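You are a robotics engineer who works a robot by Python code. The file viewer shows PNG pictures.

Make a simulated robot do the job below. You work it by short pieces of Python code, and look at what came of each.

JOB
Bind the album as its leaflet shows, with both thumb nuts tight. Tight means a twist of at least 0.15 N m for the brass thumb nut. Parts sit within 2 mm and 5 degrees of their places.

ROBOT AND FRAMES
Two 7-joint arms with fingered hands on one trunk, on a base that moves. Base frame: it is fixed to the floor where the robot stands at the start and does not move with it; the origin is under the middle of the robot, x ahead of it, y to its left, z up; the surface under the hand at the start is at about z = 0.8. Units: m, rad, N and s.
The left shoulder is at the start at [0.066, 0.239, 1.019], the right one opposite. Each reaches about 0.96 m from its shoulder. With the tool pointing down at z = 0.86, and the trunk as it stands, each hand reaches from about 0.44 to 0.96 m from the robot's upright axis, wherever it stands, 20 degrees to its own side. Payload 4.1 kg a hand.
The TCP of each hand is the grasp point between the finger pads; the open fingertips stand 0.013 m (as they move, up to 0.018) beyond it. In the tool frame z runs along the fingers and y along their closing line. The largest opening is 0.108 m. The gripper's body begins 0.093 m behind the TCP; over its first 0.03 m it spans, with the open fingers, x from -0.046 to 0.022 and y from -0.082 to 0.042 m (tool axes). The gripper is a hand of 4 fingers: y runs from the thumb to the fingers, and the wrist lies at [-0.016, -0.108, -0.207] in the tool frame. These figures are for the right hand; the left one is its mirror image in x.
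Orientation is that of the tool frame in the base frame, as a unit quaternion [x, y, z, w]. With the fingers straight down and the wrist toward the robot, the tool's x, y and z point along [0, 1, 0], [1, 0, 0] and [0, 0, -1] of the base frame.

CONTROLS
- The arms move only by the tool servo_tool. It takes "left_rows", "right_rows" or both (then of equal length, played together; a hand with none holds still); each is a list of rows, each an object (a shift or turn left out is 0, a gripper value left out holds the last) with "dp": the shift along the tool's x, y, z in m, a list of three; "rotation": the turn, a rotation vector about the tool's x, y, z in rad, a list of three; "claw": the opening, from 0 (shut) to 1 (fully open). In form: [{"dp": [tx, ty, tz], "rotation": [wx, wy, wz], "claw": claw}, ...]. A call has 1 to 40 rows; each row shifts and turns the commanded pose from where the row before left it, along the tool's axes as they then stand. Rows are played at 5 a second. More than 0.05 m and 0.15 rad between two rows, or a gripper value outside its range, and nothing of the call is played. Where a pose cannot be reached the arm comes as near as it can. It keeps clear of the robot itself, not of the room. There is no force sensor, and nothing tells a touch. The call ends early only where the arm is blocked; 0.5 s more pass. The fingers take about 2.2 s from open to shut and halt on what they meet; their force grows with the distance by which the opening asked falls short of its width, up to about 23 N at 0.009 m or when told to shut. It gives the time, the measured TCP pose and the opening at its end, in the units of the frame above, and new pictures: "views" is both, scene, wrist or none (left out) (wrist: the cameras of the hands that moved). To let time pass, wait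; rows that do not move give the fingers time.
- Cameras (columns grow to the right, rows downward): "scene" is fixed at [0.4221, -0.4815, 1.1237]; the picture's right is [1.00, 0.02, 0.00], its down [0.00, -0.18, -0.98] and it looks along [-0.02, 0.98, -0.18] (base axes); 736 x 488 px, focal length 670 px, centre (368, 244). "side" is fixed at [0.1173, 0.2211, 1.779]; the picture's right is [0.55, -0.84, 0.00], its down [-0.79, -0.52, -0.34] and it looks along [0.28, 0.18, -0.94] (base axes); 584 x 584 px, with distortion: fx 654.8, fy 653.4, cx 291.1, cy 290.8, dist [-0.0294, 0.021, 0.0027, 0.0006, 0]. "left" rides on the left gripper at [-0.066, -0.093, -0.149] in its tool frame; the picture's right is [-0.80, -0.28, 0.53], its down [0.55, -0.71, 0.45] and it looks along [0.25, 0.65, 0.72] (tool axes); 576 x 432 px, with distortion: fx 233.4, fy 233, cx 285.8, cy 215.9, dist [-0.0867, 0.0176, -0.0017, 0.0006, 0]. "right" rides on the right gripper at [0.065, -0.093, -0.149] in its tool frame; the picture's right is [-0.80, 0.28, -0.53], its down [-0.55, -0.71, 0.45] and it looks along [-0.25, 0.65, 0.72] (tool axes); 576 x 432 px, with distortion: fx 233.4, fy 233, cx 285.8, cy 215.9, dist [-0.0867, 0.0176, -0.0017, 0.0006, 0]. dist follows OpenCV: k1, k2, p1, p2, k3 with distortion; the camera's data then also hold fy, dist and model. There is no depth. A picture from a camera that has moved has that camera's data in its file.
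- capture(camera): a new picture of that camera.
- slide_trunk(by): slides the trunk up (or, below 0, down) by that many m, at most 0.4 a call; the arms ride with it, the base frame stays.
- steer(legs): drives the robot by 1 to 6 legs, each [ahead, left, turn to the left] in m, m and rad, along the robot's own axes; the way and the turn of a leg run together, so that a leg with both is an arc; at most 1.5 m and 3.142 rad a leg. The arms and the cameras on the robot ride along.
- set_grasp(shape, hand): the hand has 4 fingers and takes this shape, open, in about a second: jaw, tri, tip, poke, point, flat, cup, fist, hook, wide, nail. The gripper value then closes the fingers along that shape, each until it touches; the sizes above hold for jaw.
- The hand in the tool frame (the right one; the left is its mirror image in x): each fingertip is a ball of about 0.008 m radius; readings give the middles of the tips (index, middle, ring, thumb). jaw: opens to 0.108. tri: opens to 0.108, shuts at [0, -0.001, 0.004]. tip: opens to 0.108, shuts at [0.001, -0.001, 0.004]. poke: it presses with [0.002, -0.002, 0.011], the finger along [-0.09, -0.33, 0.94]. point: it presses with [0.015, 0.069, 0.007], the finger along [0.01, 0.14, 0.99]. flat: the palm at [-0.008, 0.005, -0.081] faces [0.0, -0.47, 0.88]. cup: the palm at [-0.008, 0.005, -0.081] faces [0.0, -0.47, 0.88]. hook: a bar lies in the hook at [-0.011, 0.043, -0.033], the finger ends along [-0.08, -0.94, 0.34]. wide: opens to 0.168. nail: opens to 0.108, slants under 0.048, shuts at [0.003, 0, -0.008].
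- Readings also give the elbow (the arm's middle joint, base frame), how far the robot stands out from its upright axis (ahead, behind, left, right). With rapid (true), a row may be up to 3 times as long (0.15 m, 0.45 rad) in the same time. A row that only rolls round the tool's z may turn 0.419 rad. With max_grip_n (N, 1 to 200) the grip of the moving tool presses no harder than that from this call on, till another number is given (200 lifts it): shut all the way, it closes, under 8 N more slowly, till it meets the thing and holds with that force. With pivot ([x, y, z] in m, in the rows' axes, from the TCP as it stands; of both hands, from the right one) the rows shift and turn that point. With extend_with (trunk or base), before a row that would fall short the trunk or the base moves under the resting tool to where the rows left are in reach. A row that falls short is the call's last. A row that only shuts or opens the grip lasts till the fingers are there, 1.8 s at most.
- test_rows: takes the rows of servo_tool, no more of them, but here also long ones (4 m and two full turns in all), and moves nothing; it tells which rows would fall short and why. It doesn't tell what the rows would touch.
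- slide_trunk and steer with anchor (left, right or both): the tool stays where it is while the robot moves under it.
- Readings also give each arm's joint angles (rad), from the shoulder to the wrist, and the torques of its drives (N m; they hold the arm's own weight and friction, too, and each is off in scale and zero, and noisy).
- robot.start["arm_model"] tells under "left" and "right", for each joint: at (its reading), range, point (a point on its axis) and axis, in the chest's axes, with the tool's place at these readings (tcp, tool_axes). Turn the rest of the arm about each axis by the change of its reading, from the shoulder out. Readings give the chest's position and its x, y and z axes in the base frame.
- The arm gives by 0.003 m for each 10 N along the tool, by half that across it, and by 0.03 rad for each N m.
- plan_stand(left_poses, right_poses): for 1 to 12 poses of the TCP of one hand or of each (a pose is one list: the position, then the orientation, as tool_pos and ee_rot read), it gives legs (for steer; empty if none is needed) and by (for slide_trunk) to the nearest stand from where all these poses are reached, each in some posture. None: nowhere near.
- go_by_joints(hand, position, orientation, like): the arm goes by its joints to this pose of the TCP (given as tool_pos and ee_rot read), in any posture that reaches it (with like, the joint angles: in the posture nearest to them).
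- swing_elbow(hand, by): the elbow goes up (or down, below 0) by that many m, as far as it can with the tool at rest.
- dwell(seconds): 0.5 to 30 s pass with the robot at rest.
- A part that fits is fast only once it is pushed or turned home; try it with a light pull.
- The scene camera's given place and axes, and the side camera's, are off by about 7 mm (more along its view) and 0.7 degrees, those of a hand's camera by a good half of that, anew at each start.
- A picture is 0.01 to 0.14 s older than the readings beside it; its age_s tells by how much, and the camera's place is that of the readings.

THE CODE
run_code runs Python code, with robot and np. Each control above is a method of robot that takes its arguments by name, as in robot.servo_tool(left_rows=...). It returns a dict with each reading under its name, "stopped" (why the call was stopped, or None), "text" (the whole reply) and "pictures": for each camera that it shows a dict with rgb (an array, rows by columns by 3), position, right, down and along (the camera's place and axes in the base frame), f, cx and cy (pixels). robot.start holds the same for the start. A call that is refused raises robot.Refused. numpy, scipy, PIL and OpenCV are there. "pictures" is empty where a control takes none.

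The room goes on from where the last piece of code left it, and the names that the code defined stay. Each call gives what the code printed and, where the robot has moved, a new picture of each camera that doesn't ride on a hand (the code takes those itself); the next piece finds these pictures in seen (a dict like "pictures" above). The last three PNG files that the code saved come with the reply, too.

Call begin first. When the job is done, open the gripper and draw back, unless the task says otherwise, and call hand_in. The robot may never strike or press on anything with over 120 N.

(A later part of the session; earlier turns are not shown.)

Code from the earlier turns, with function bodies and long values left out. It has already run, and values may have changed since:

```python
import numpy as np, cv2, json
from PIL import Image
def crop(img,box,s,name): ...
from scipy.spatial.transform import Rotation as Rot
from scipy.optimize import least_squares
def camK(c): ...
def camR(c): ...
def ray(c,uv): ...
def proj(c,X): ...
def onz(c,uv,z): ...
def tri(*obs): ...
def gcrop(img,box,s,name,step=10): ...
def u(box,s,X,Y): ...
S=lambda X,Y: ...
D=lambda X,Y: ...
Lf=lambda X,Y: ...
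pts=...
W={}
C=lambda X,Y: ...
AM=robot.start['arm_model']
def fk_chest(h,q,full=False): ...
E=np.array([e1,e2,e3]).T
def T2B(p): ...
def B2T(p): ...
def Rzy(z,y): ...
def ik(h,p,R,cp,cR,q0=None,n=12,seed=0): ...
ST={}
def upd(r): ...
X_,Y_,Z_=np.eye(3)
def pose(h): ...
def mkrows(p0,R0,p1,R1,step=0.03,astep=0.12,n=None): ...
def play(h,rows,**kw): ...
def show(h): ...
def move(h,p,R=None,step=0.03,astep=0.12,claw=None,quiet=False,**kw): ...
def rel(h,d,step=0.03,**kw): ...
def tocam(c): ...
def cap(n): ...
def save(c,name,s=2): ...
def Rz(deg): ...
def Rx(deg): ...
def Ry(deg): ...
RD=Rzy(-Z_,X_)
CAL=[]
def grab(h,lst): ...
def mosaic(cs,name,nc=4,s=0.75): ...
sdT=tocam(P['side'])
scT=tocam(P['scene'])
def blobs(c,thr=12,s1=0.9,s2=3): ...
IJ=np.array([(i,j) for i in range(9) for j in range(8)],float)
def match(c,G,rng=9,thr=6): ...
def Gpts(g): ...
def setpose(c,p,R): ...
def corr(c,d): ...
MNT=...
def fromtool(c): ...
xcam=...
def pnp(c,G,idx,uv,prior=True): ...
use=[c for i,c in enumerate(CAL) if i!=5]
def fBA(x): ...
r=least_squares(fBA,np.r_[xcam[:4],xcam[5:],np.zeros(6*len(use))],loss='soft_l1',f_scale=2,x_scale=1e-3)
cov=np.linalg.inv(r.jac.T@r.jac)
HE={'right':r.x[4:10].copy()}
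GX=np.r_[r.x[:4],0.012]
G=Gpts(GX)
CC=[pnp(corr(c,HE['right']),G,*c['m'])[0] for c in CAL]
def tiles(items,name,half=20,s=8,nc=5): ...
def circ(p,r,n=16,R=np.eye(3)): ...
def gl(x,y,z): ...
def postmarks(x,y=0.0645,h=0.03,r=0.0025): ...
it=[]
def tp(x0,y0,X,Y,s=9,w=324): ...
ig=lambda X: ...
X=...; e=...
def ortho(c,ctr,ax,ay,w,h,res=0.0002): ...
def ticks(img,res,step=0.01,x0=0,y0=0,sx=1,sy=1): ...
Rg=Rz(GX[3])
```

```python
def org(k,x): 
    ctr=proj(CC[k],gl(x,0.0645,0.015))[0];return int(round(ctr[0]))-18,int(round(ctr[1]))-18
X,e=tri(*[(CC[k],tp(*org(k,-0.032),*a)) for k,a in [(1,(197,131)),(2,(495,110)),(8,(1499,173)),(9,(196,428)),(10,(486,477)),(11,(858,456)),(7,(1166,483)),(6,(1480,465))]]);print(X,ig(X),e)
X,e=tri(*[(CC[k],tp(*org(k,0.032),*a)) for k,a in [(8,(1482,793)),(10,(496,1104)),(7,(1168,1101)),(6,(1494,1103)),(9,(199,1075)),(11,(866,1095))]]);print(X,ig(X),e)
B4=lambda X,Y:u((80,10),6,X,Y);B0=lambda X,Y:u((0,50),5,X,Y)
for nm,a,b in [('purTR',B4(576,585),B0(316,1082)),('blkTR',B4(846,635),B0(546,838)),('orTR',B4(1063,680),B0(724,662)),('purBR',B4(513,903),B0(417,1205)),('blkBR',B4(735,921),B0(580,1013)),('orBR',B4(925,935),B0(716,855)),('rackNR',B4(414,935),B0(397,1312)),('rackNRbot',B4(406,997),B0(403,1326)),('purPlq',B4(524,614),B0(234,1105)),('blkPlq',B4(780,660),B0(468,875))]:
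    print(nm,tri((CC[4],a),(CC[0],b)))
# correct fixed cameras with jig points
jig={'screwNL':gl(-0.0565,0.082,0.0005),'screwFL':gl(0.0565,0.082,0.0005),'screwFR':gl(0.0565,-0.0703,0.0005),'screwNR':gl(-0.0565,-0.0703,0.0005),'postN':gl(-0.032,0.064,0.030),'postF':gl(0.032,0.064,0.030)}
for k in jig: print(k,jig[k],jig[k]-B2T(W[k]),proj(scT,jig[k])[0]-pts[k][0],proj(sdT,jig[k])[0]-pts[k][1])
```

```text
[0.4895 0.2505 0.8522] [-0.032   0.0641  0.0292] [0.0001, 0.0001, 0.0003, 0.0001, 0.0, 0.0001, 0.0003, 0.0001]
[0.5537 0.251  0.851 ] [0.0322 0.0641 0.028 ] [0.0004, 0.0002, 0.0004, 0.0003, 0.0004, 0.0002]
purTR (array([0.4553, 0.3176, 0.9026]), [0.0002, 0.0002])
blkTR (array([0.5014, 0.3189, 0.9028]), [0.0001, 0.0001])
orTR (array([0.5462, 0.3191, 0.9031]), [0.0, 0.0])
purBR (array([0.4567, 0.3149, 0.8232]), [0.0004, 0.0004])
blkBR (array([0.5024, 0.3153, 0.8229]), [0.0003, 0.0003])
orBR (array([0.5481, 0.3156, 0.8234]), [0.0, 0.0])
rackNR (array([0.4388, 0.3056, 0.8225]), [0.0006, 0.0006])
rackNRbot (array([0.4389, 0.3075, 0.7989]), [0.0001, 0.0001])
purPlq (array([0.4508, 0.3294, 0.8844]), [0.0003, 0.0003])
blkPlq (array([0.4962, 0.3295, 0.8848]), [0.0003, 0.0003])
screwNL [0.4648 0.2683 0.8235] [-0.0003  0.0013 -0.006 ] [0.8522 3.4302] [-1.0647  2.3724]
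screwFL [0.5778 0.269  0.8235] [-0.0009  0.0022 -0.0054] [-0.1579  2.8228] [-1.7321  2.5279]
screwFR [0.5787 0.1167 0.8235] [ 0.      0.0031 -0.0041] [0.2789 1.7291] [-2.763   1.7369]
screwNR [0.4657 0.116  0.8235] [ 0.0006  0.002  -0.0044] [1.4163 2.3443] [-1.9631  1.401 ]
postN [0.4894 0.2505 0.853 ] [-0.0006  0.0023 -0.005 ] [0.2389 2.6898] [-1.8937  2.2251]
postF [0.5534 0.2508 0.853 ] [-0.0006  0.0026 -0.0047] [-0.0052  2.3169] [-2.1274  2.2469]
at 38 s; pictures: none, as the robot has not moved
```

```python
def fixcam(c,names,k):
    def f(d): return np.r_[np.concatenate([proj(corr(c,d),jig[n])[0]-pts[n][k] for n in names])/0.4,d[:3]/0.006,d[3:]/0.01]
    return least_squares(f,np.zeros(6),x_scale=1e-3).x
for k in('postN','postF'): jig[k][2]=0.852
HE['scene']=fixcam(scT,list(jig),0);HE['side']=fixcam(sdT,list(jig),1);print(HE)
SC=corr(scT,HE['scene']);SD=corr(sdT,HE['side'])
for k in pts: print(k,tri((SC,pts[k][0]),(SD,pts[k][1])))
o,v=ray(SC,(385,166));print('handle',o+v*(0.80-o[0])/v[0])
def chest(): return np.array(ST['chest position']),np.array(ST['chest axes']).T
def ikT(h,p,R,**kw):
    cp,cR=chest();return ik(h,T2B(p),E@R,cp,cR,**kw)
def track(h,q,path,n=8):
    cp,cR=chest();rg=np.array(AM[h]['range']);mid=rg.mean(1);half=(rg[:,1]-rg[:,0])/2;q=np.array(q);out=[]
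    for (pa,Ra),(pb,Rb) in zip(path[:-1],path[1:]):
        w=Rot.from_matrix(Ra.T@Rb).as_rotvec()
        for s in np.arange(1,n+1)/n:
            p=cR.T@(T2B(np.array(pa)*(1-s)+np.array(pb)*s)-cp);R=cR.T@E@Ra@Rot.from_rotvec(w*s).as_matrix()
            for it in range(8):
                a,B,ps,ax=fk_chest(h,q,True);J=np.vstack([np.cross(ax,a-ps).T*3,ax.T]);e=np.r_[(p-a)*3,Rot.from_matrix(R@B.T).as_rotvec()]
                Ji=J.T@np.linalg.inv(J@J.T+1e-4*np.eye(6));q=q+Ji@e+(np.eye(7)-Ji@J)@(-0.02*((q-mid)/half)**3)*(it<5)
            out.append((q.copy(),np.min(half-abs(q-mid)),np.linalg.svd(J)[1][-1]))
    return out
RLG=Rzy(-Y_,X_);RLF=Rzy(-Y_,-Z_)
path=[([0.547,0.55,0.875],RLG),([0.547,0.44,0.875],RLG),([0.547,0.44,1.02],RLG),([0.50,0.36,1.02],RLF),([0.50,0.275,1.0],RLF)]
for mg,q,el in ikT('left',*path[0],n=14):
    o=track('left',q,path);print(q.round(2),B2T(el).round(2),'->',o[-1][0].round(2),'minmargin',round(min(a[1] for a in o),2),'sv',round(min(a[2] for a in o),2))
```

```text
{'right': array([-0.0001,  0.0025,  0.0026, -0.0063,  0.0035,  0.0027]), 'scene': array([ 0.0034, -0.0015,  0.0071, -0.0066, -0.0046, -0.0098]), 'side': array([-0.0013,  0.0015,  0.0064, -0.0019, -0.0017, -0.0078])}
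screwNL (array([0.4648, 0.2689, 0.8234]), [0.0001, 0.0001])
screwFL (array([0.578 , 0.2693, 0.8234]), [0.0003, 0.0003])
screwFR (array([0.5787, 0.1163, 0.8236]), [0.0001, 0.0001])
screwNR (array([0.4656, 0.116 , 0.8234]), [0.0001, 0.0001])
postN (array([0.4896, 0.2502, 0.8522]), [0.0, 0.0])
postF (array([0.5534, 0.2506, 0.8522]), [0.0, 0.0])
purTL (array([0.4543, 0.4562, 0.904 ]), [0.0003, 0.0003])
purTR (array([0.4557, 0.3167, 0.9052]), [0.0001, 0.0001])
purBR (array([0.4569, 0.3171, 0.8231]), [0.0002, 0.0002])
blkTL (array([0.5002, 0.4564, 0.9041]), [0.0003, 0.0003])
blkTR (array([0.5019, 0.3179, 0.9052]), [0.0003, 0.0003])
orTL (array([0.5465, 0.4562, 0.9047]), [0.0005, 0.0005])
orTR (array([0.5482, 0.3181, 0.9048]), [0.0002, 0.0002])
grTR (array([0.5954, 0.3181, 0.9044]), [0.0003, 0.0003])
rackNR (array([0.4372, 0.3043, 0.8239]), [0.0007, 0.0007])
rackFR (array([0.6136, 0.308 , 0.8242]), [0.0003, 0.0003])
rackNL (array([0.4372, 0.4652, 0.8222]), [0.0009, 0.0009])
tableNL (array([0.4215, 0.4758, 0.7981]), [0.0002, 0.0002])
handle [0.8    0.7385 1.018 ]
[ 0.85  1.46 -1.4   1.81  0.85  0.67  2.04] [0.15 0.84 1.02] -> [ 2.45  0.79 -2.83  2.03  0.97  0.83  3.86] minmargin -0.95 sv 0.05
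[ 0.27  0.61  0.29  1.83  1.78 -1.07  0.74] [0.12 0.71 0.73] -> [ 0.99  0.86 -0.44  2.06  1.82 -1.3   2.86] minmargin 0.14 sv 0.31
[ 0.37  0.35  0.53  1.84  1.56 -1.39  0.77] [0.16 0.62 0.7 ] -> [ 0.94  0.75 -0.33  2.06  1.76 -1.43  2.88] minmargin 0.12 sv 0.39
[ 1.29  1.43 -1.79  1.49 -2.33 -0.86 -0.79] [0.19 0.82 1.08] -> [ 2.39  0.84 -2.5   1.75 -2.53 -0.79  1.29] minmargin -0.09 sv 0.22
[ 0.34  0.49  0.33  1.42 -1.33  1.23 -2.79] [0.15 0.67 0.72] -> [ 1.02  0.84 -0.56  1.67 -1.24  1.3  -0.68] minmargin 0.23 sv 0.37
at 38 s; pictures: none, as the robot has not moved
```

```python
def pathrows(h,path,step=0.04,astep=0.14):
    p0,R0=pose(h);rows=[]
    for p,R in path:
        rows+=mkrows(p0,R0,p,R,step,astep);p0,R0=np.array(p,float),R
    return rows
def test(h,path):
    rows=pathrows(h,path,0.3,0.8);r=robot.test_rows(**{h+'_rows':rows});print(r['text']);return r
show('left')
test('left',[([0.50,0.65,0.98],RLG),([0.547,0.55,0.875],RLG),([0.547,0.44,0.875],RLG),([0.547,0.44,1.02],RLG),([0.50,0.40,1.02],RLF),([0.50,0.275,1.0],RLF)])
```

```text
left p [0.3147 0.7998 1.081 ] y [ 1.     0.004 -0.002] z [-0.002 -0.001 -1.   ] open 0.1076 q [-0.175, 1.536, 1.065, 2.093, 1.707, -1.784, 0.475]
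every row is in reach
left fingertips at the last pose, as now bent (base frame): [[0.354, 0.453, 0.94], [0.337, 0.445, 0.939], [0.319, 0.442, 0.939], [0.339, 0.448, 1.062]]
at 38 s; pictures: scene, side
```

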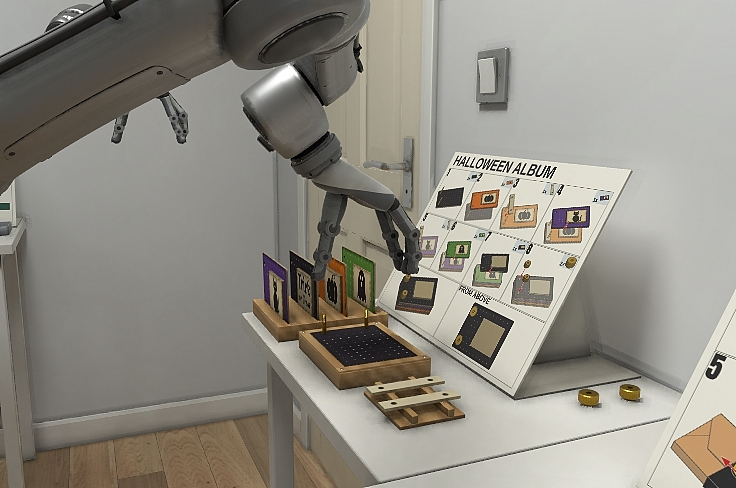

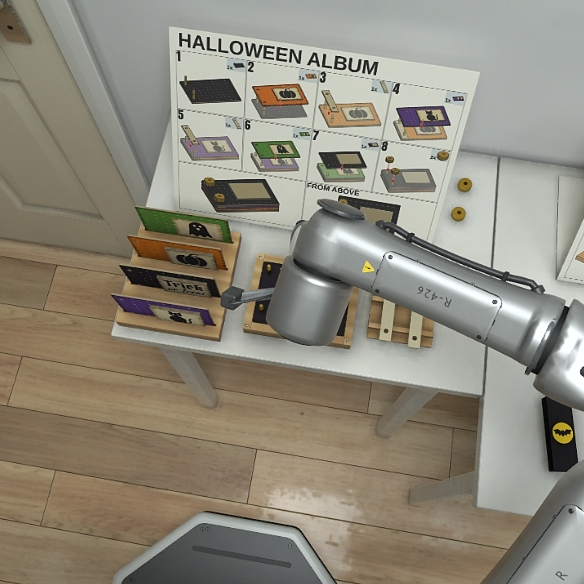

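```python
move('right',[0.50,0.17,0.96],Rz(35)@RD)
move('left',[0.50,0.65,0.98],RLG,claw=0.24)
show('left')
move('left',[0.547,0.52,0.868],RLG)
show('left');print(ST['left_fingertips'],B2T(ST['left_elbow']))
def rcam(): 
    c=cap('right');c['tool']=pose('right');c['hand']='right';return corr(c,HE['right'])
def tips(h):
    p,R=pose(h);return np.array(ST[h+'_fingertips'])@R.T+p
def mark(c,Xs,name,s=2.5,box=None):
    from PIL import ImageDraw
    im=Image.fromarray(c['rgb'])
    if box is None: box=(0,0,im.width,im.height)
    im=im.crop(box);im=im.resize((int(im.width*s),int(im.height*s)),Image.BICUBIC);d=ImageDraw.Draw(im)
    for m in proj(c,Xs):
        X,Y=(m[0]-box[0]+.5)*s,(m[1]-box[1]+.5)*s;d.ellipse([X-1.5,Y-1.5,X+1.5,Y+1.5],fill=(255,0,0))
    if name: im.save(name)
    return np.array(im)
c=rcam();mark(c,tips('left'),'a.png')
cl=cap('left');mark(cl,np.vstack([tips('left'),[0.547,0.457,0.904],[0.547,0.445,0.886],[0.501,0.457,0.904]]),'b.png')
print(tips('left'))
```

```text
right at [0.5006 0.1673 0.958 ] err mm [ 0.6 -2.7 -2. ] deg [-0.1   0.23  0.26]
left at [0.4991 0.6478 0.9817] err mm [-0.9 -2.2  1.7] deg [ 0.07  0.04 -0.17]
left p [0.4991 0.6478 0.9817] y [ 1.    -0.003 -0.001] z [-0.003 -1.    -0.001] open 0.0256 q [0.175, 1.031, 0.37, 1.81, 2.201, -0.997, 0.738]
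left at [0.5496 0.521  0.8675] err mm [ 2.6  1.  -0.5] deg [-0.07 -0.04  0.06]
left p [0.5496 0.521  0.8675] y [1.    0.001 0.001] z [ 0.001 -1.     0.001] open 0.0256 q [0.241, 0.829, 0.03, 1.876, 1.953, -0.75, 0.682]
[[-0.0092, 0.0199, 0.0047], [0.0102, 0.021, 0.0045], [0.027, 0.0211, -0.0003], [0.0011, -0.0221, 0.0032]] [0.105  0.7682 0.7775]
[[0.5695 0.5163 0.8767]
 [0.5706 0.5165 0.8573]
 [0.5707 0.5213 0.8405]
 [0.5275 0.5178 0.8664]]
at 45 s; pictures: scene, side, a.png, b.png
```

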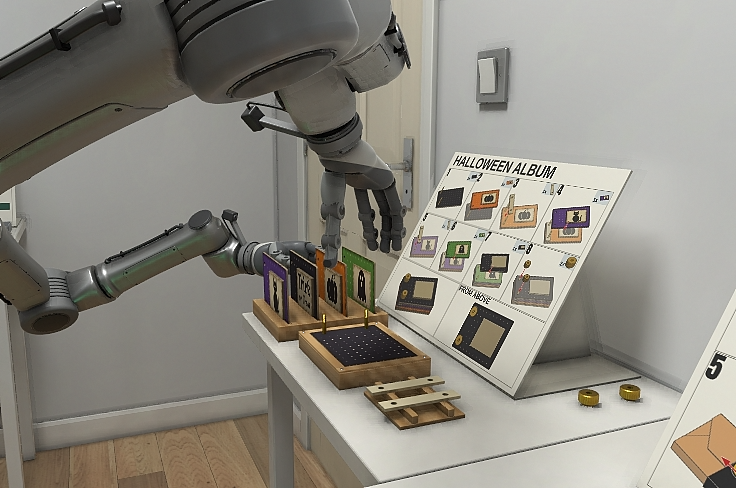

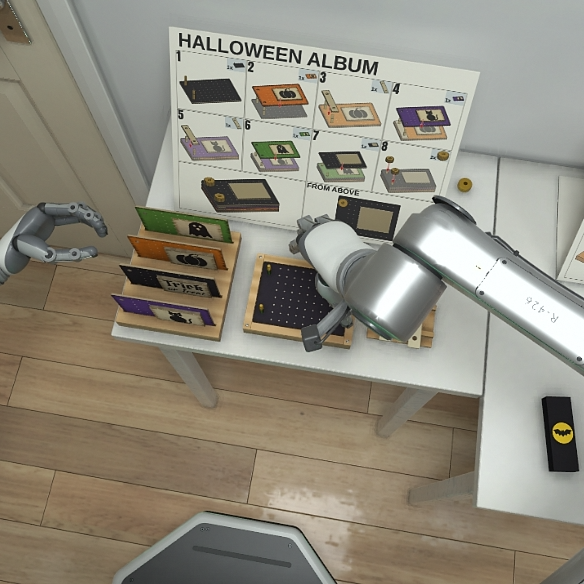

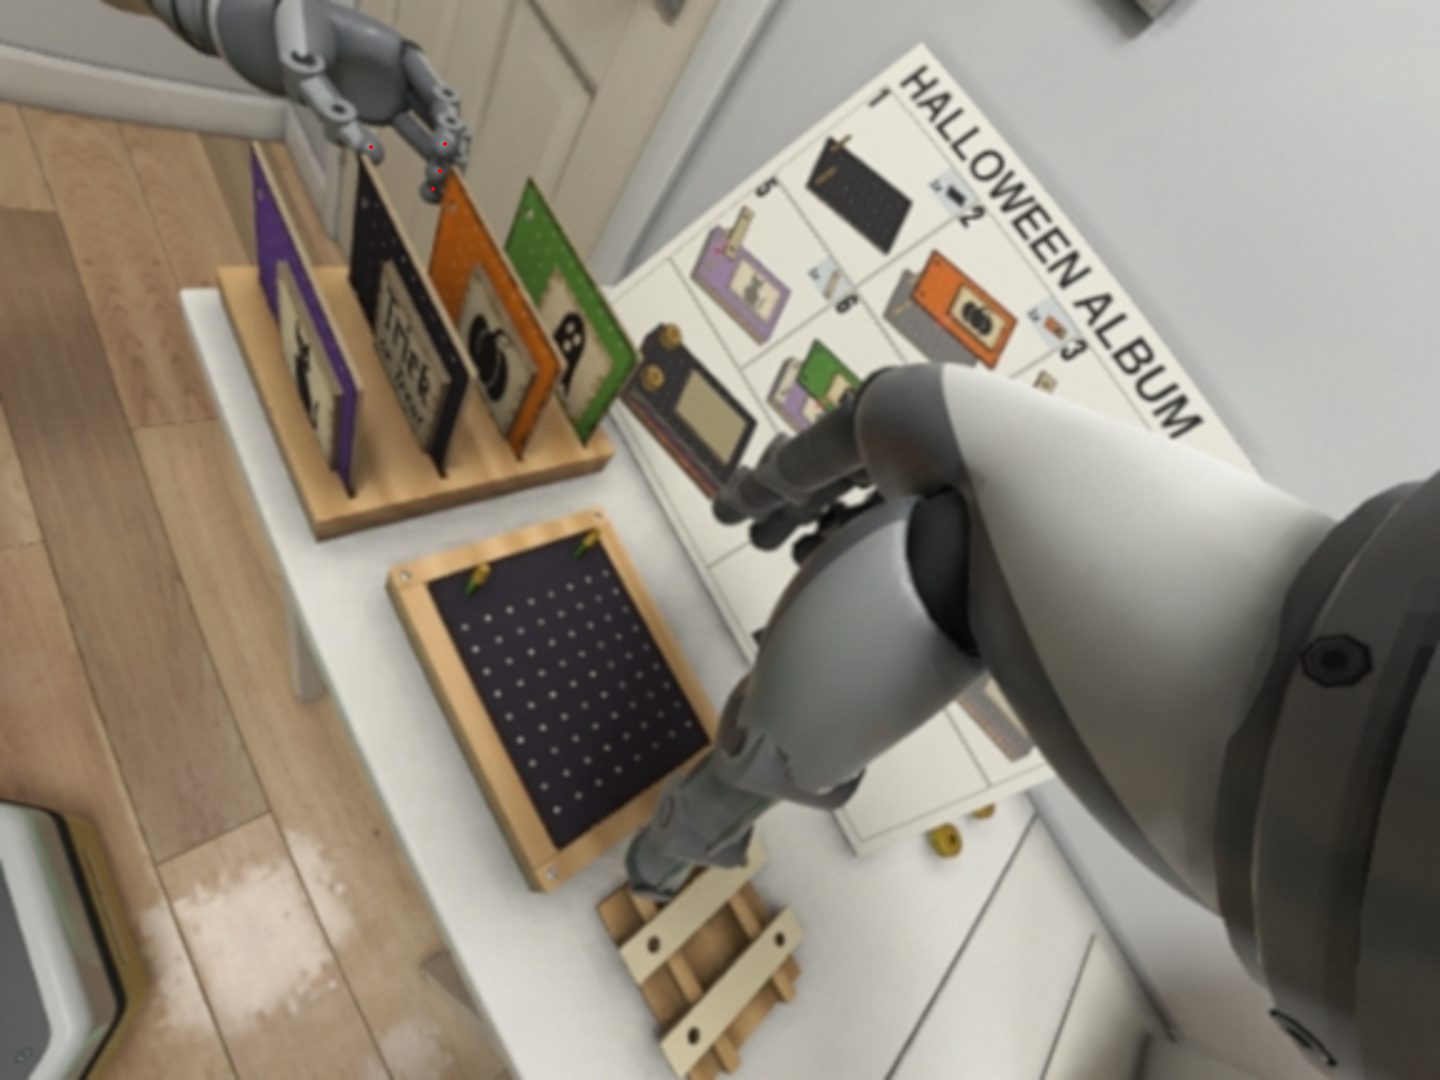

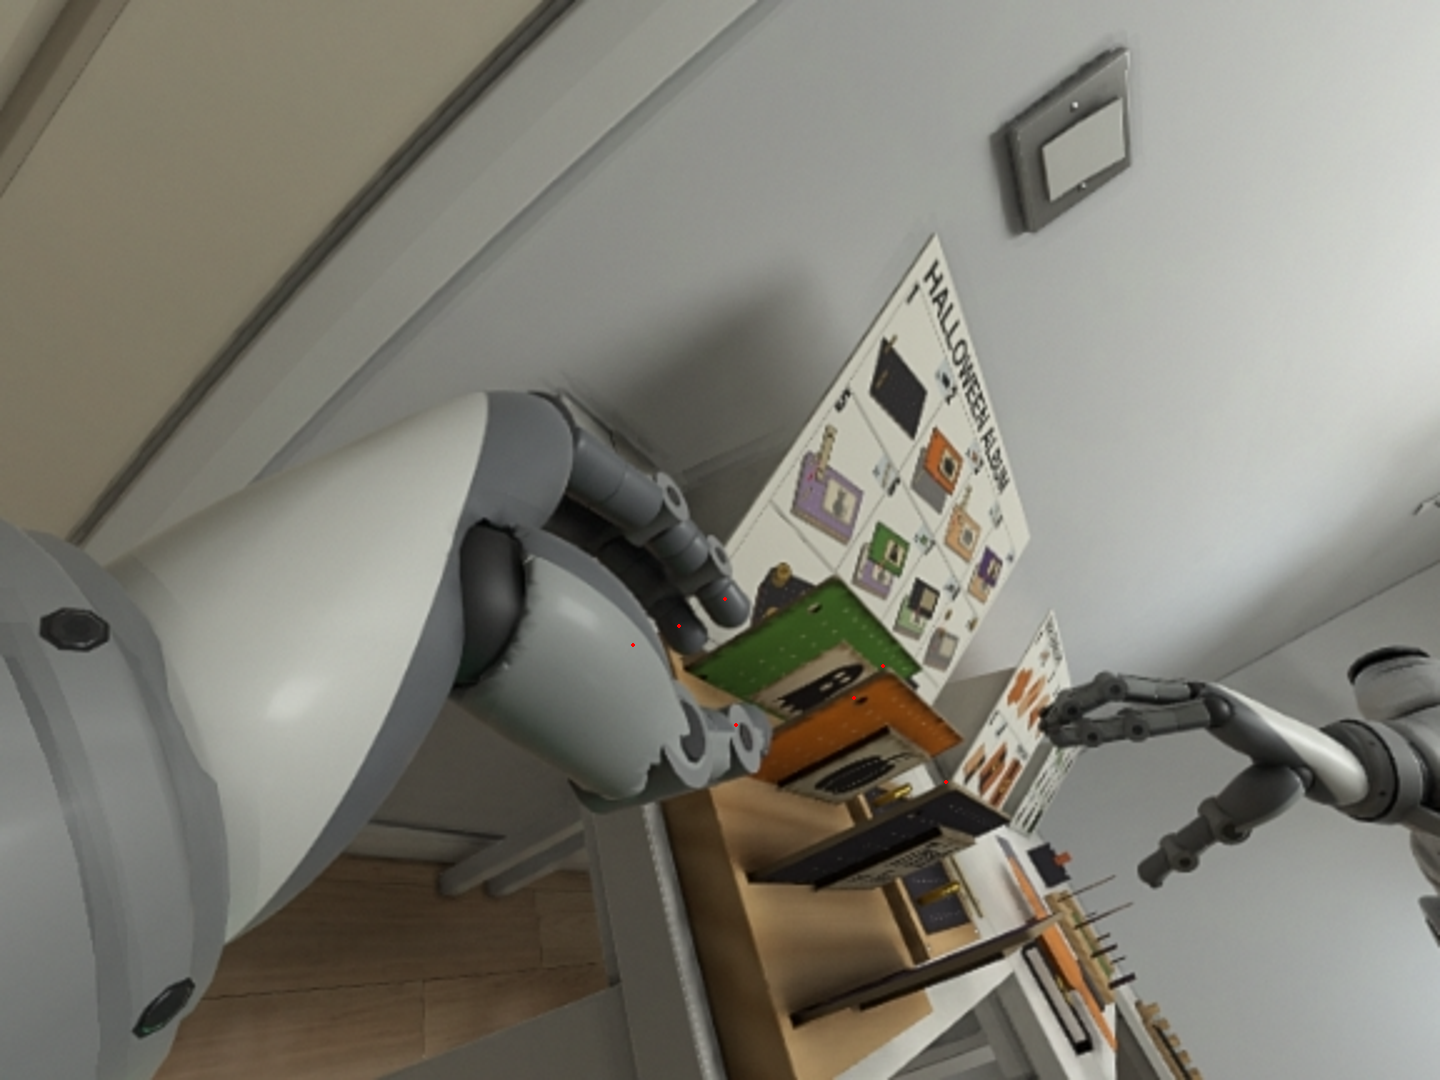

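```python
def claw(h,v,n=1,**kw): return play(h,[{'claw':v}]*n,**kw)
def fixed(n): return corr(cap(n),HE[n])
move('left',[0.5475,0.48,0.868],RLG,claw=0.17,step=0.02)
move('left',[0.5475,0.442,0.868],RLG,step=0.012)
print(tips('left'))
c=rcam();s=fixed('side');cl=cap('left')
mark(c,tips('left'),'a.png',6,(80,20,280,200));mark(s,tips('left'),'b.png',8,(70,180,200,300));mark(cl,tips('left'),'c.png',5,(220,170,440,370))
```

```text
left at [0.5442 0.4791 0.8692] err mm [-3.3 -0.9  1.2] deg [-0.11  0.02  0.13]
left at [0.5482 0.4438 0.8682] err mm [0.7 1.8 0.2] deg [-0.07 -0.04  0.19]
[[0.5654 0.4404 0.876 ]
 [0.5641 0.4398 0.8581]
 [0.5661 0.4438 0.8405]
 [0.5304 0.441  0.8688]]
at 47 s; pictures: scene, side, a.png, b.png, c.png
```

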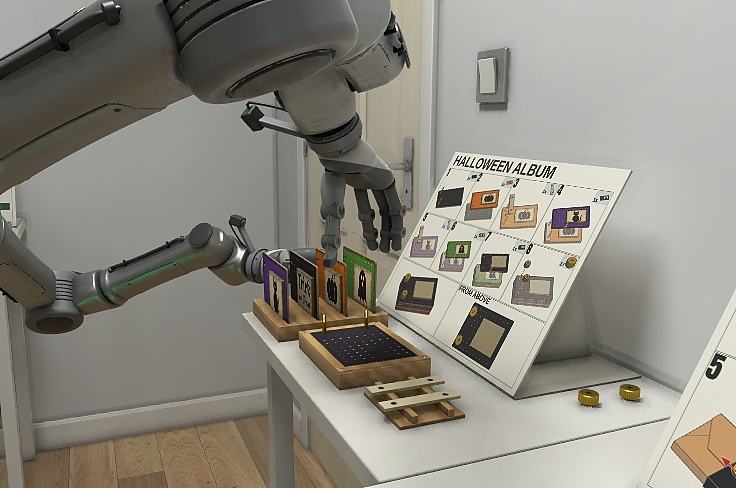

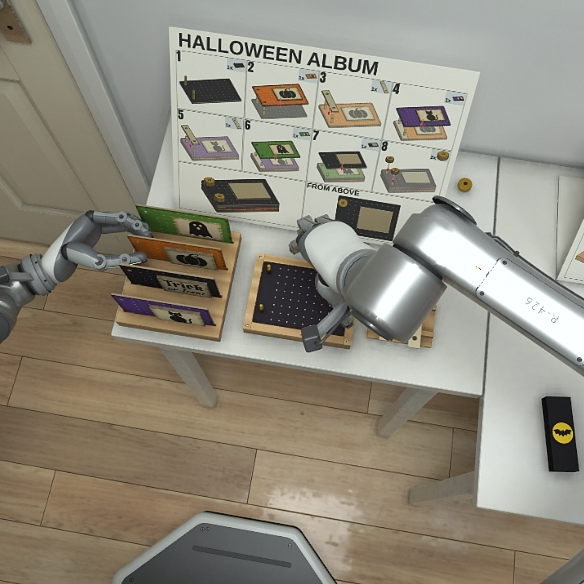

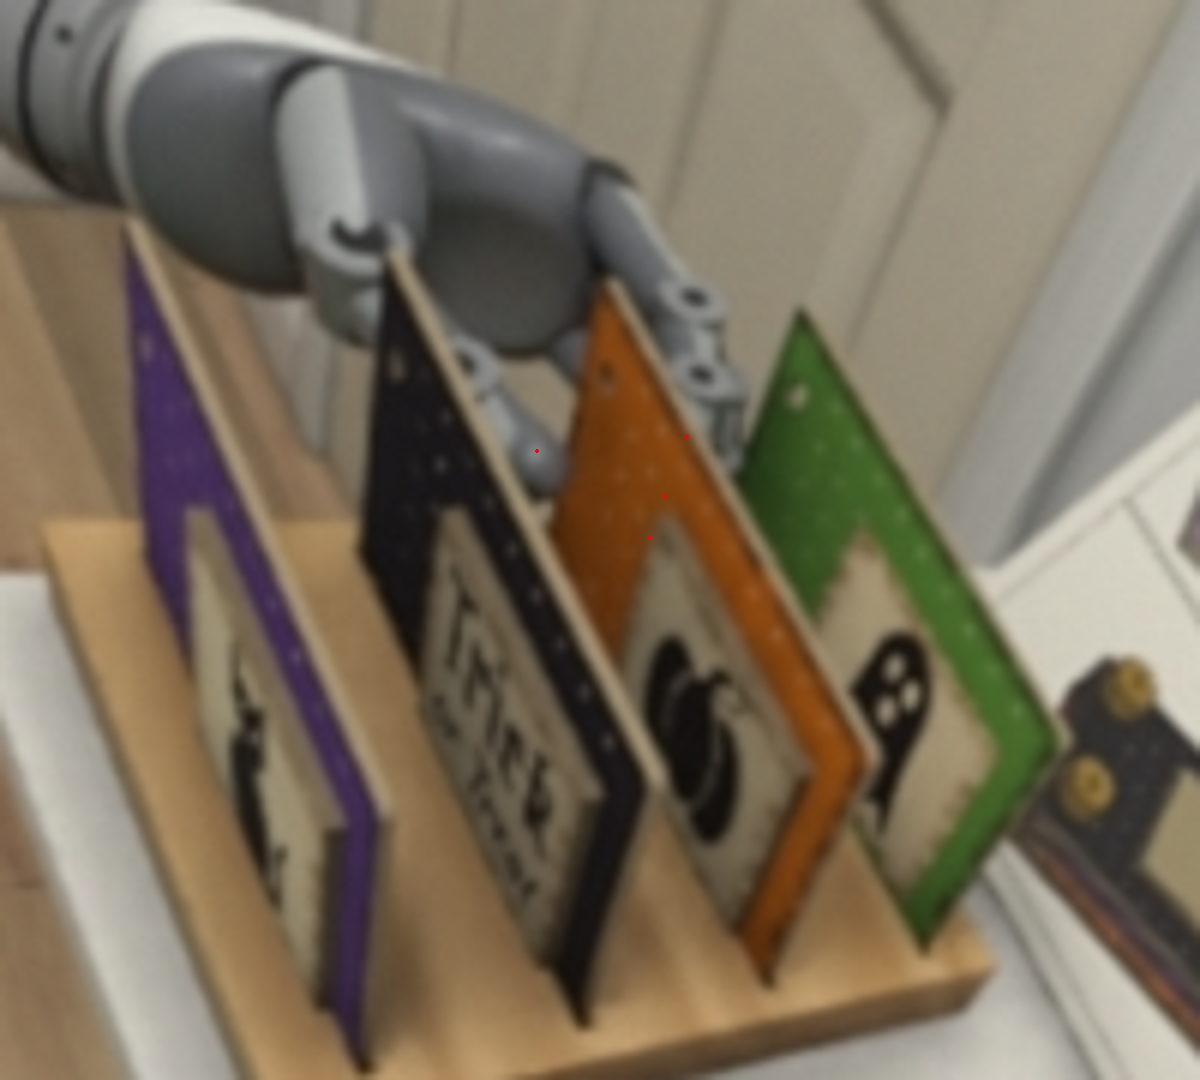

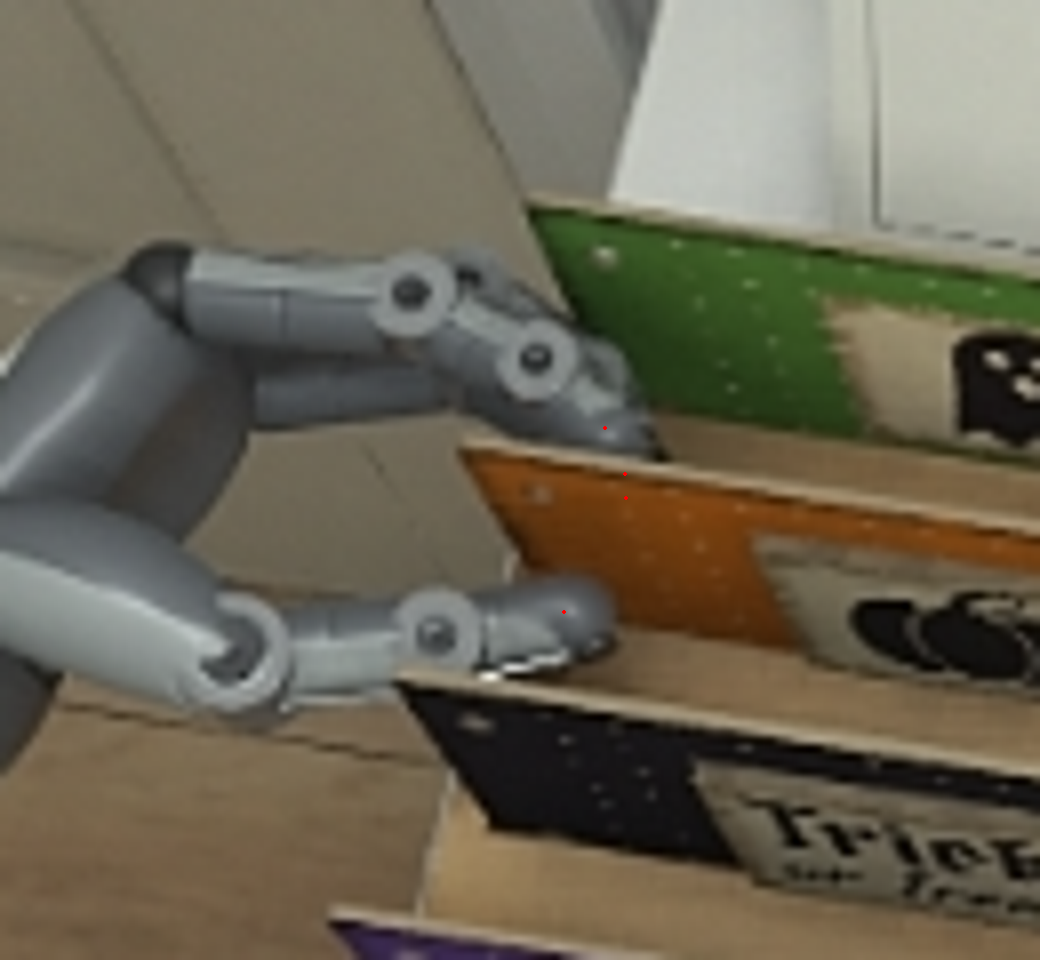

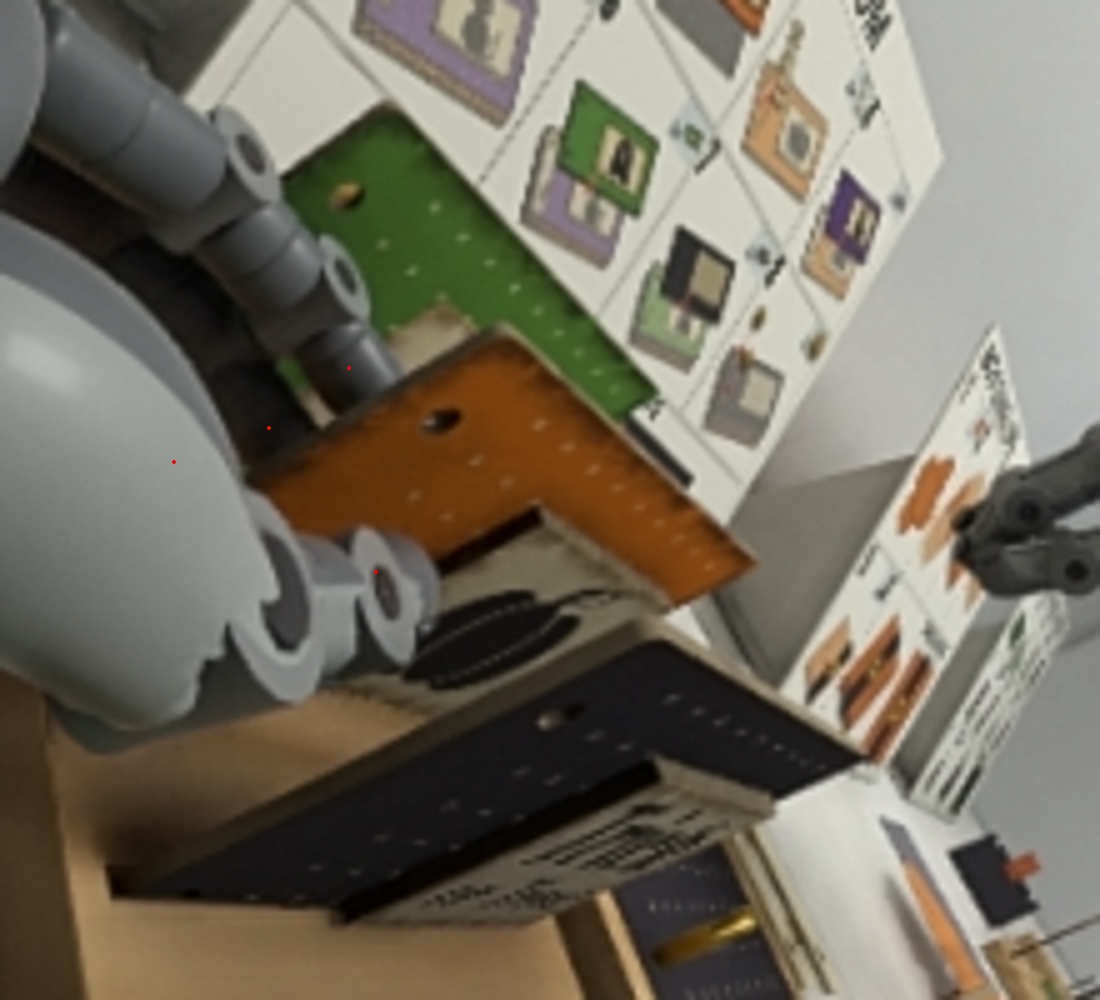

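```python
rel('left',[-0.0005,-0.002,0])
claw('left',0.0);claw('left',0.0,2);show('left');print(tips('left'),ST['left_joint torques'])
rel('left',[0,0,0.012],step=0.004);show('left');print(ST['left_joint torques'])
c=rcam();s=fixed('scene')
mark(c,tips('left'),'a.png',5,(60,20,280,240));mark(s,tips('left'),'b.png',6,(230,220,400,350))
```

```text
left p [0.5473 0.4403 0.867 ] y [1.    0.004 0.004] z [ 0.004 -1.     0.001] open 0.0 q [0.284, 0.822, -0.176, 2.019, 1.703, -0.538, 0.899]
[[0.5522 0.437  0.8743]
 [0.553  0.4356 0.857 ]
 [0.5533 0.44   0.8391]
 [0.5401 0.438  0.8683]] [11.89, 16.15, 8.26, 5.48, 0.16, 0.31, 0.02]
left p [0.5476 0.4407 0.8792] y [1.    0.004 0.004] z [ 0.004 -1.     0.001] open 0.0 q [0.297, 0.838, -0.176, 2.033, 1.686, -0.534, 0.941]
[13.27, 15.9, 9.03, 6.75, 0.2, 0.74, 0.15]
at 51 s; pictures: scene, side, a.png, b.png
```

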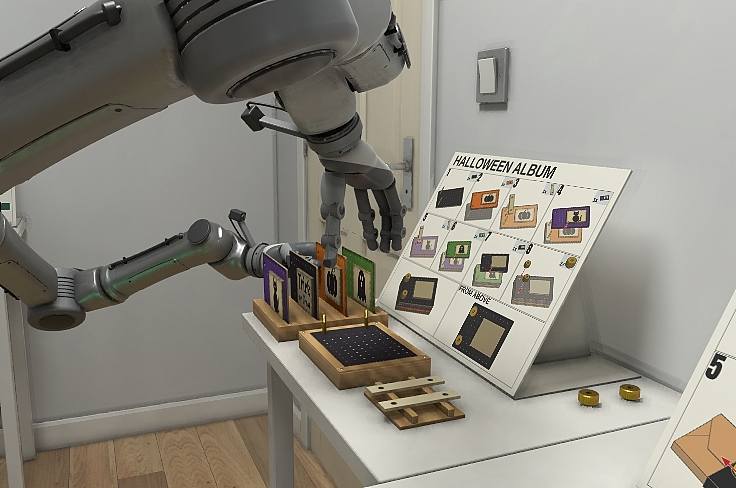

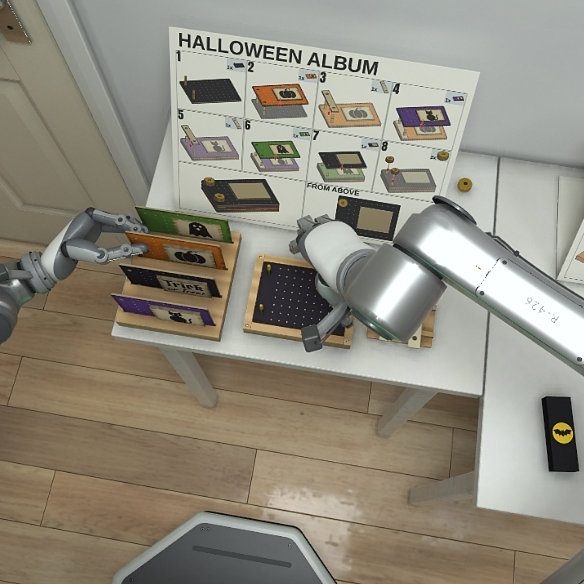

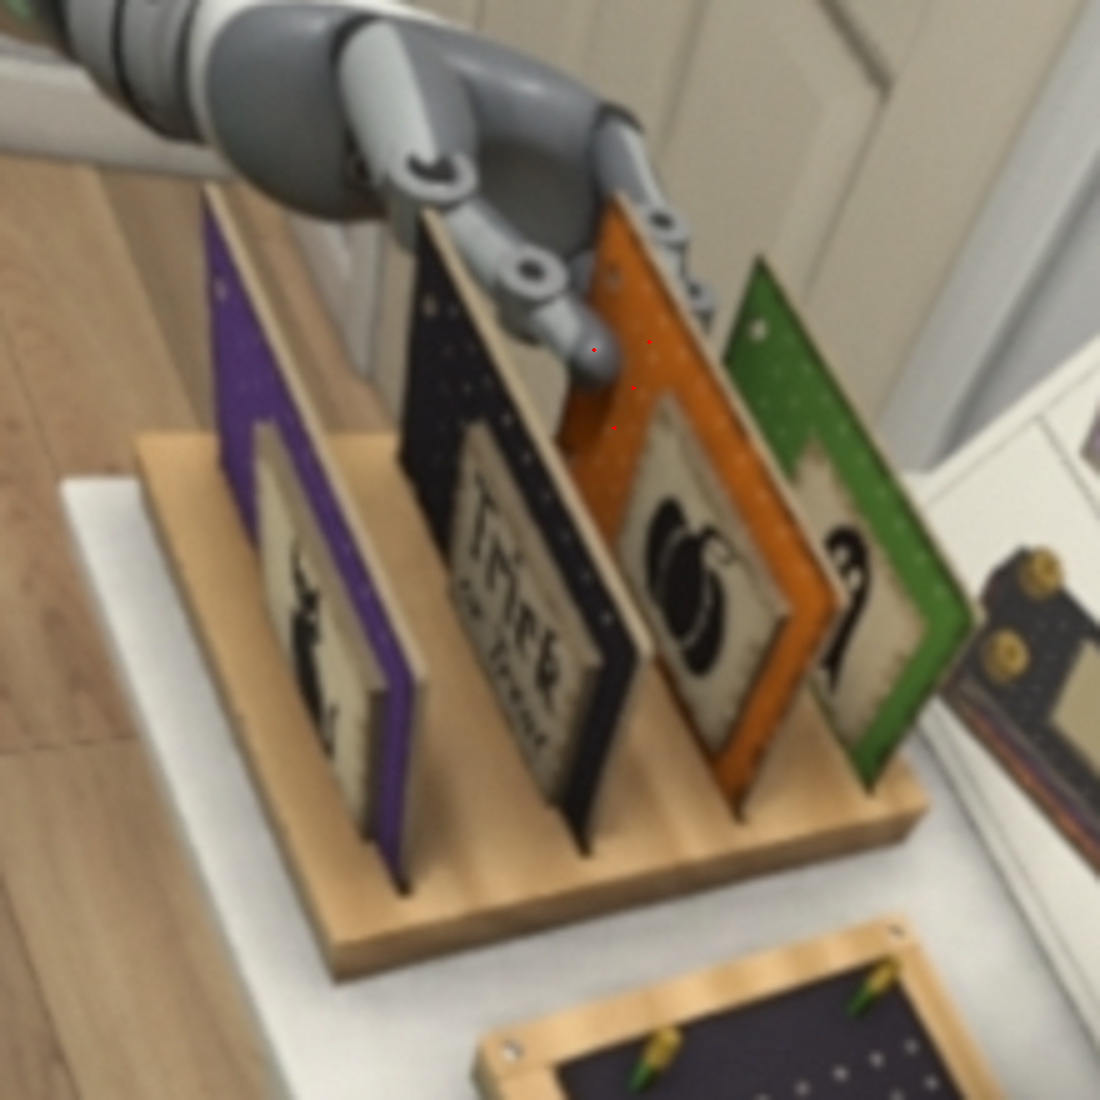

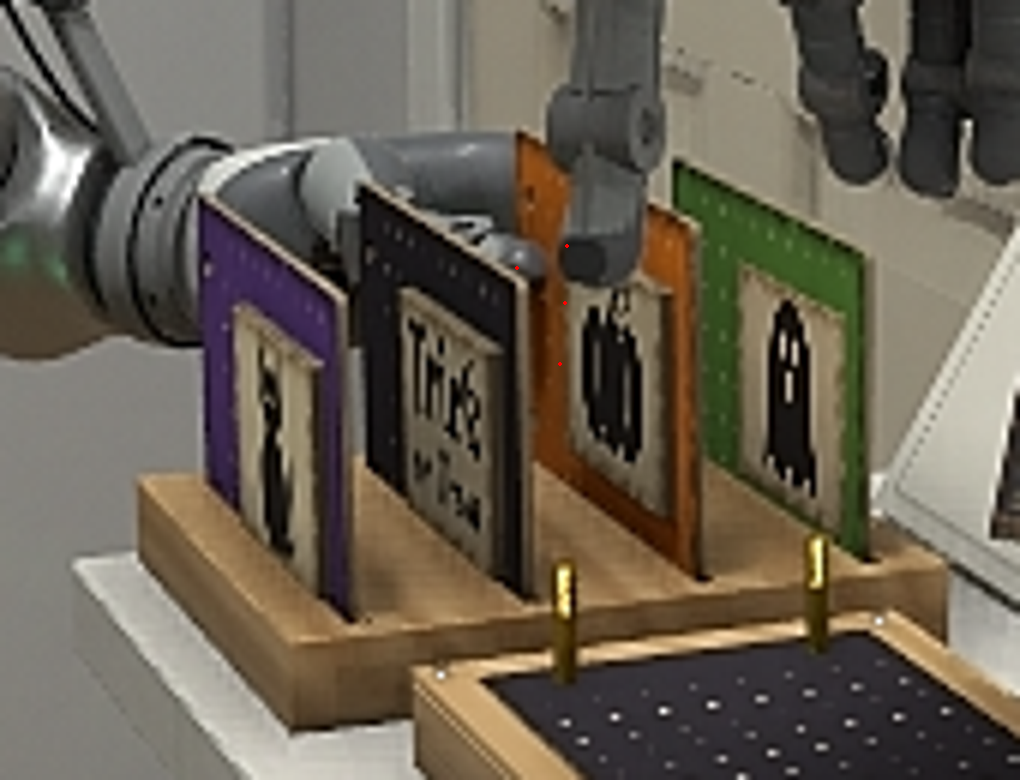

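```python
rel('left',[0,0,0.02],step=0.005)
move('right',[0.50,0.10,1.12],RD)
rel('left',[0,0,0.11],step=0.015);show('left')
c=rcam();cl=cap('left')
mark(c,tips('left'),'a.png',2);mark(cl,tips('left'),'b.png',2)
```

```text
right at [0.4979 0.101  1.1199] err mm [-2.1  1.  -0.1] deg [ 0.16 -0.03  0.18]
left p [0.5485 0.4404 1.0086] y [ 1.     0.002 -0.003] z [ 0.002 -1.    -0.003] open 0.0 q [0.459, 0.977, -0.145, 2.135, 1.534, -0.56, 1.354]
at 56 s; pictures: scene, side, a.png, b.png
```

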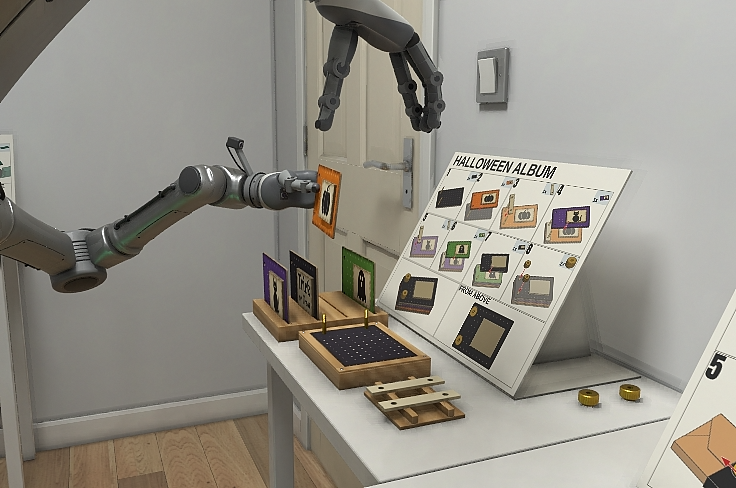

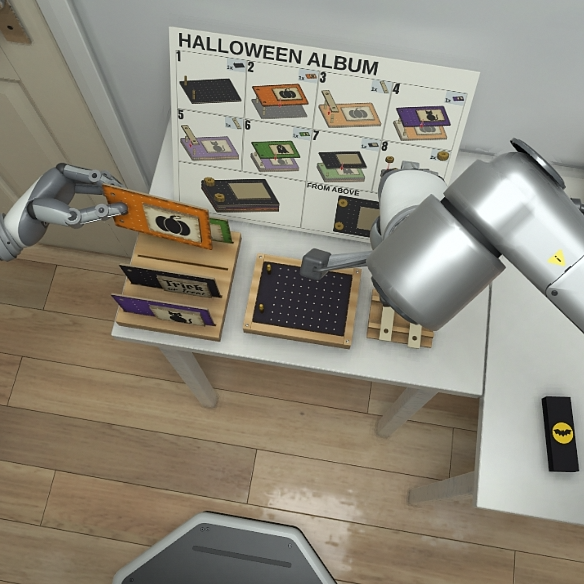

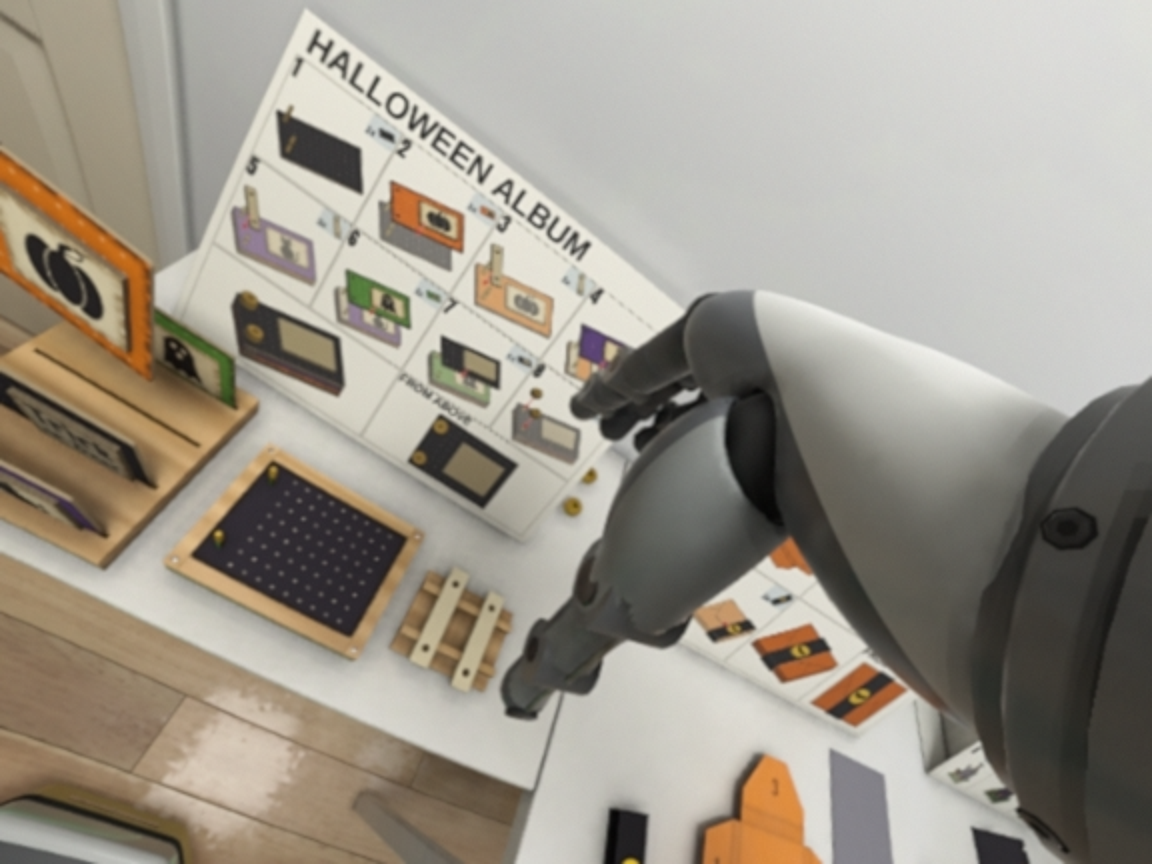

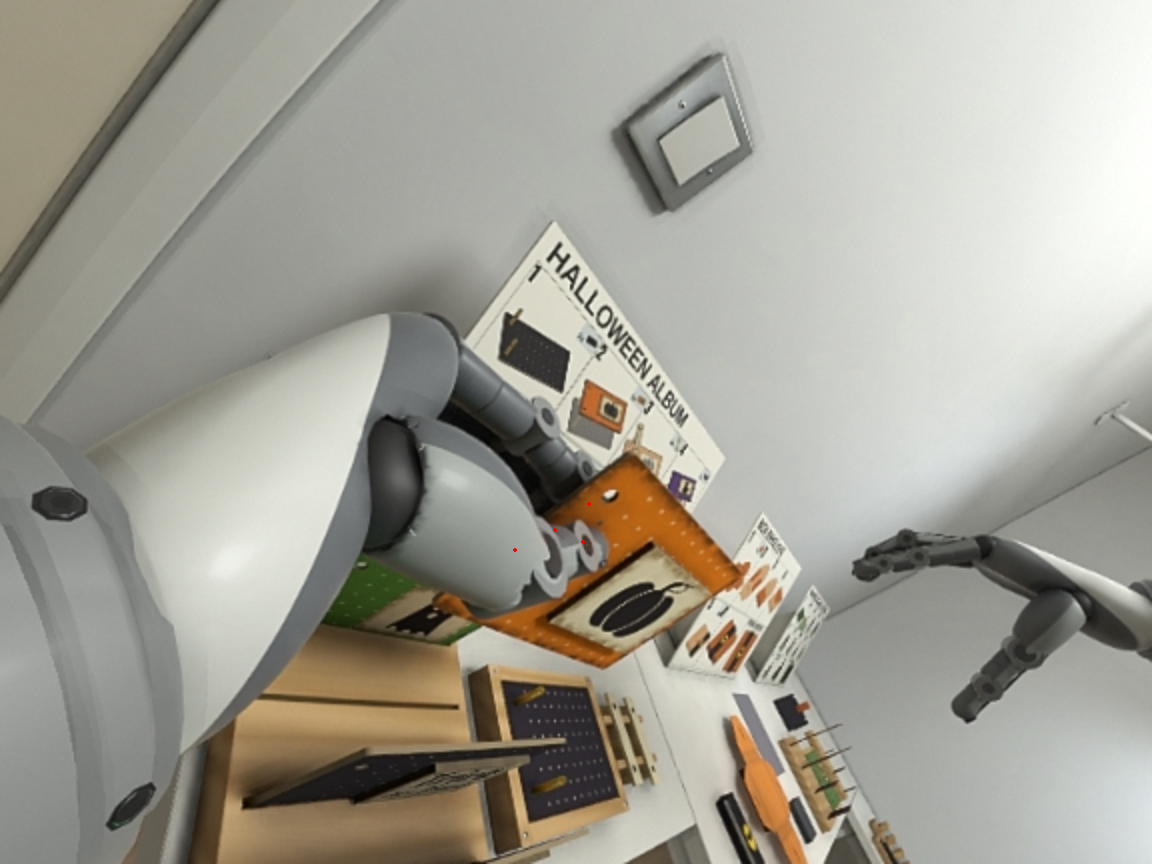

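```python
move('left',[0.50,0.40,1.02],RLF,astep=0.08);show('left')
move('left',[0.50,0.28,1.0],RLF,step=0.02);show('left')
move('right',[0.485,0.19,1.07],RD)
c=rcam();cl=cap('left')
mark(c,tips('left'),'a.png',2.5);mark(cl,tips('left'),'b.png',2)
```

```text
left at [0.4999 0.3999 1.0189] err mm [-0.1 -0.1 -1.1] deg [ 0.16 -0.03 -0.33]
left p [0.4999 0.3999 1.0189] y [ 0.001  0.003 -1.   ] z [-0.006 -1.    -0.003] open 0.0 q [0.939, 1.162, -0.37, 1.977, 2.15, -1.323, 2.588]
left at [0.499  0.2809 0.9994] err mm [-1.   0.9 -0.6] deg [ 0.04 -0.59 -0.09]
left p [0.499  0.2809 0.9994] y [ 0.01   0.001 -1.   ] z [-0.002 -1.    -0.001] open 0.0 q [1.056, 0.977, -0.557, 2.087, 1.902, -1.166, 2.82]
right at [0.4864 0.1895 1.0714] err mm [ 1.4 -0.5  1.4] deg [0.1  0.06 0.18]
at 64 s; pictures: scene, side, a.png, b.png
```

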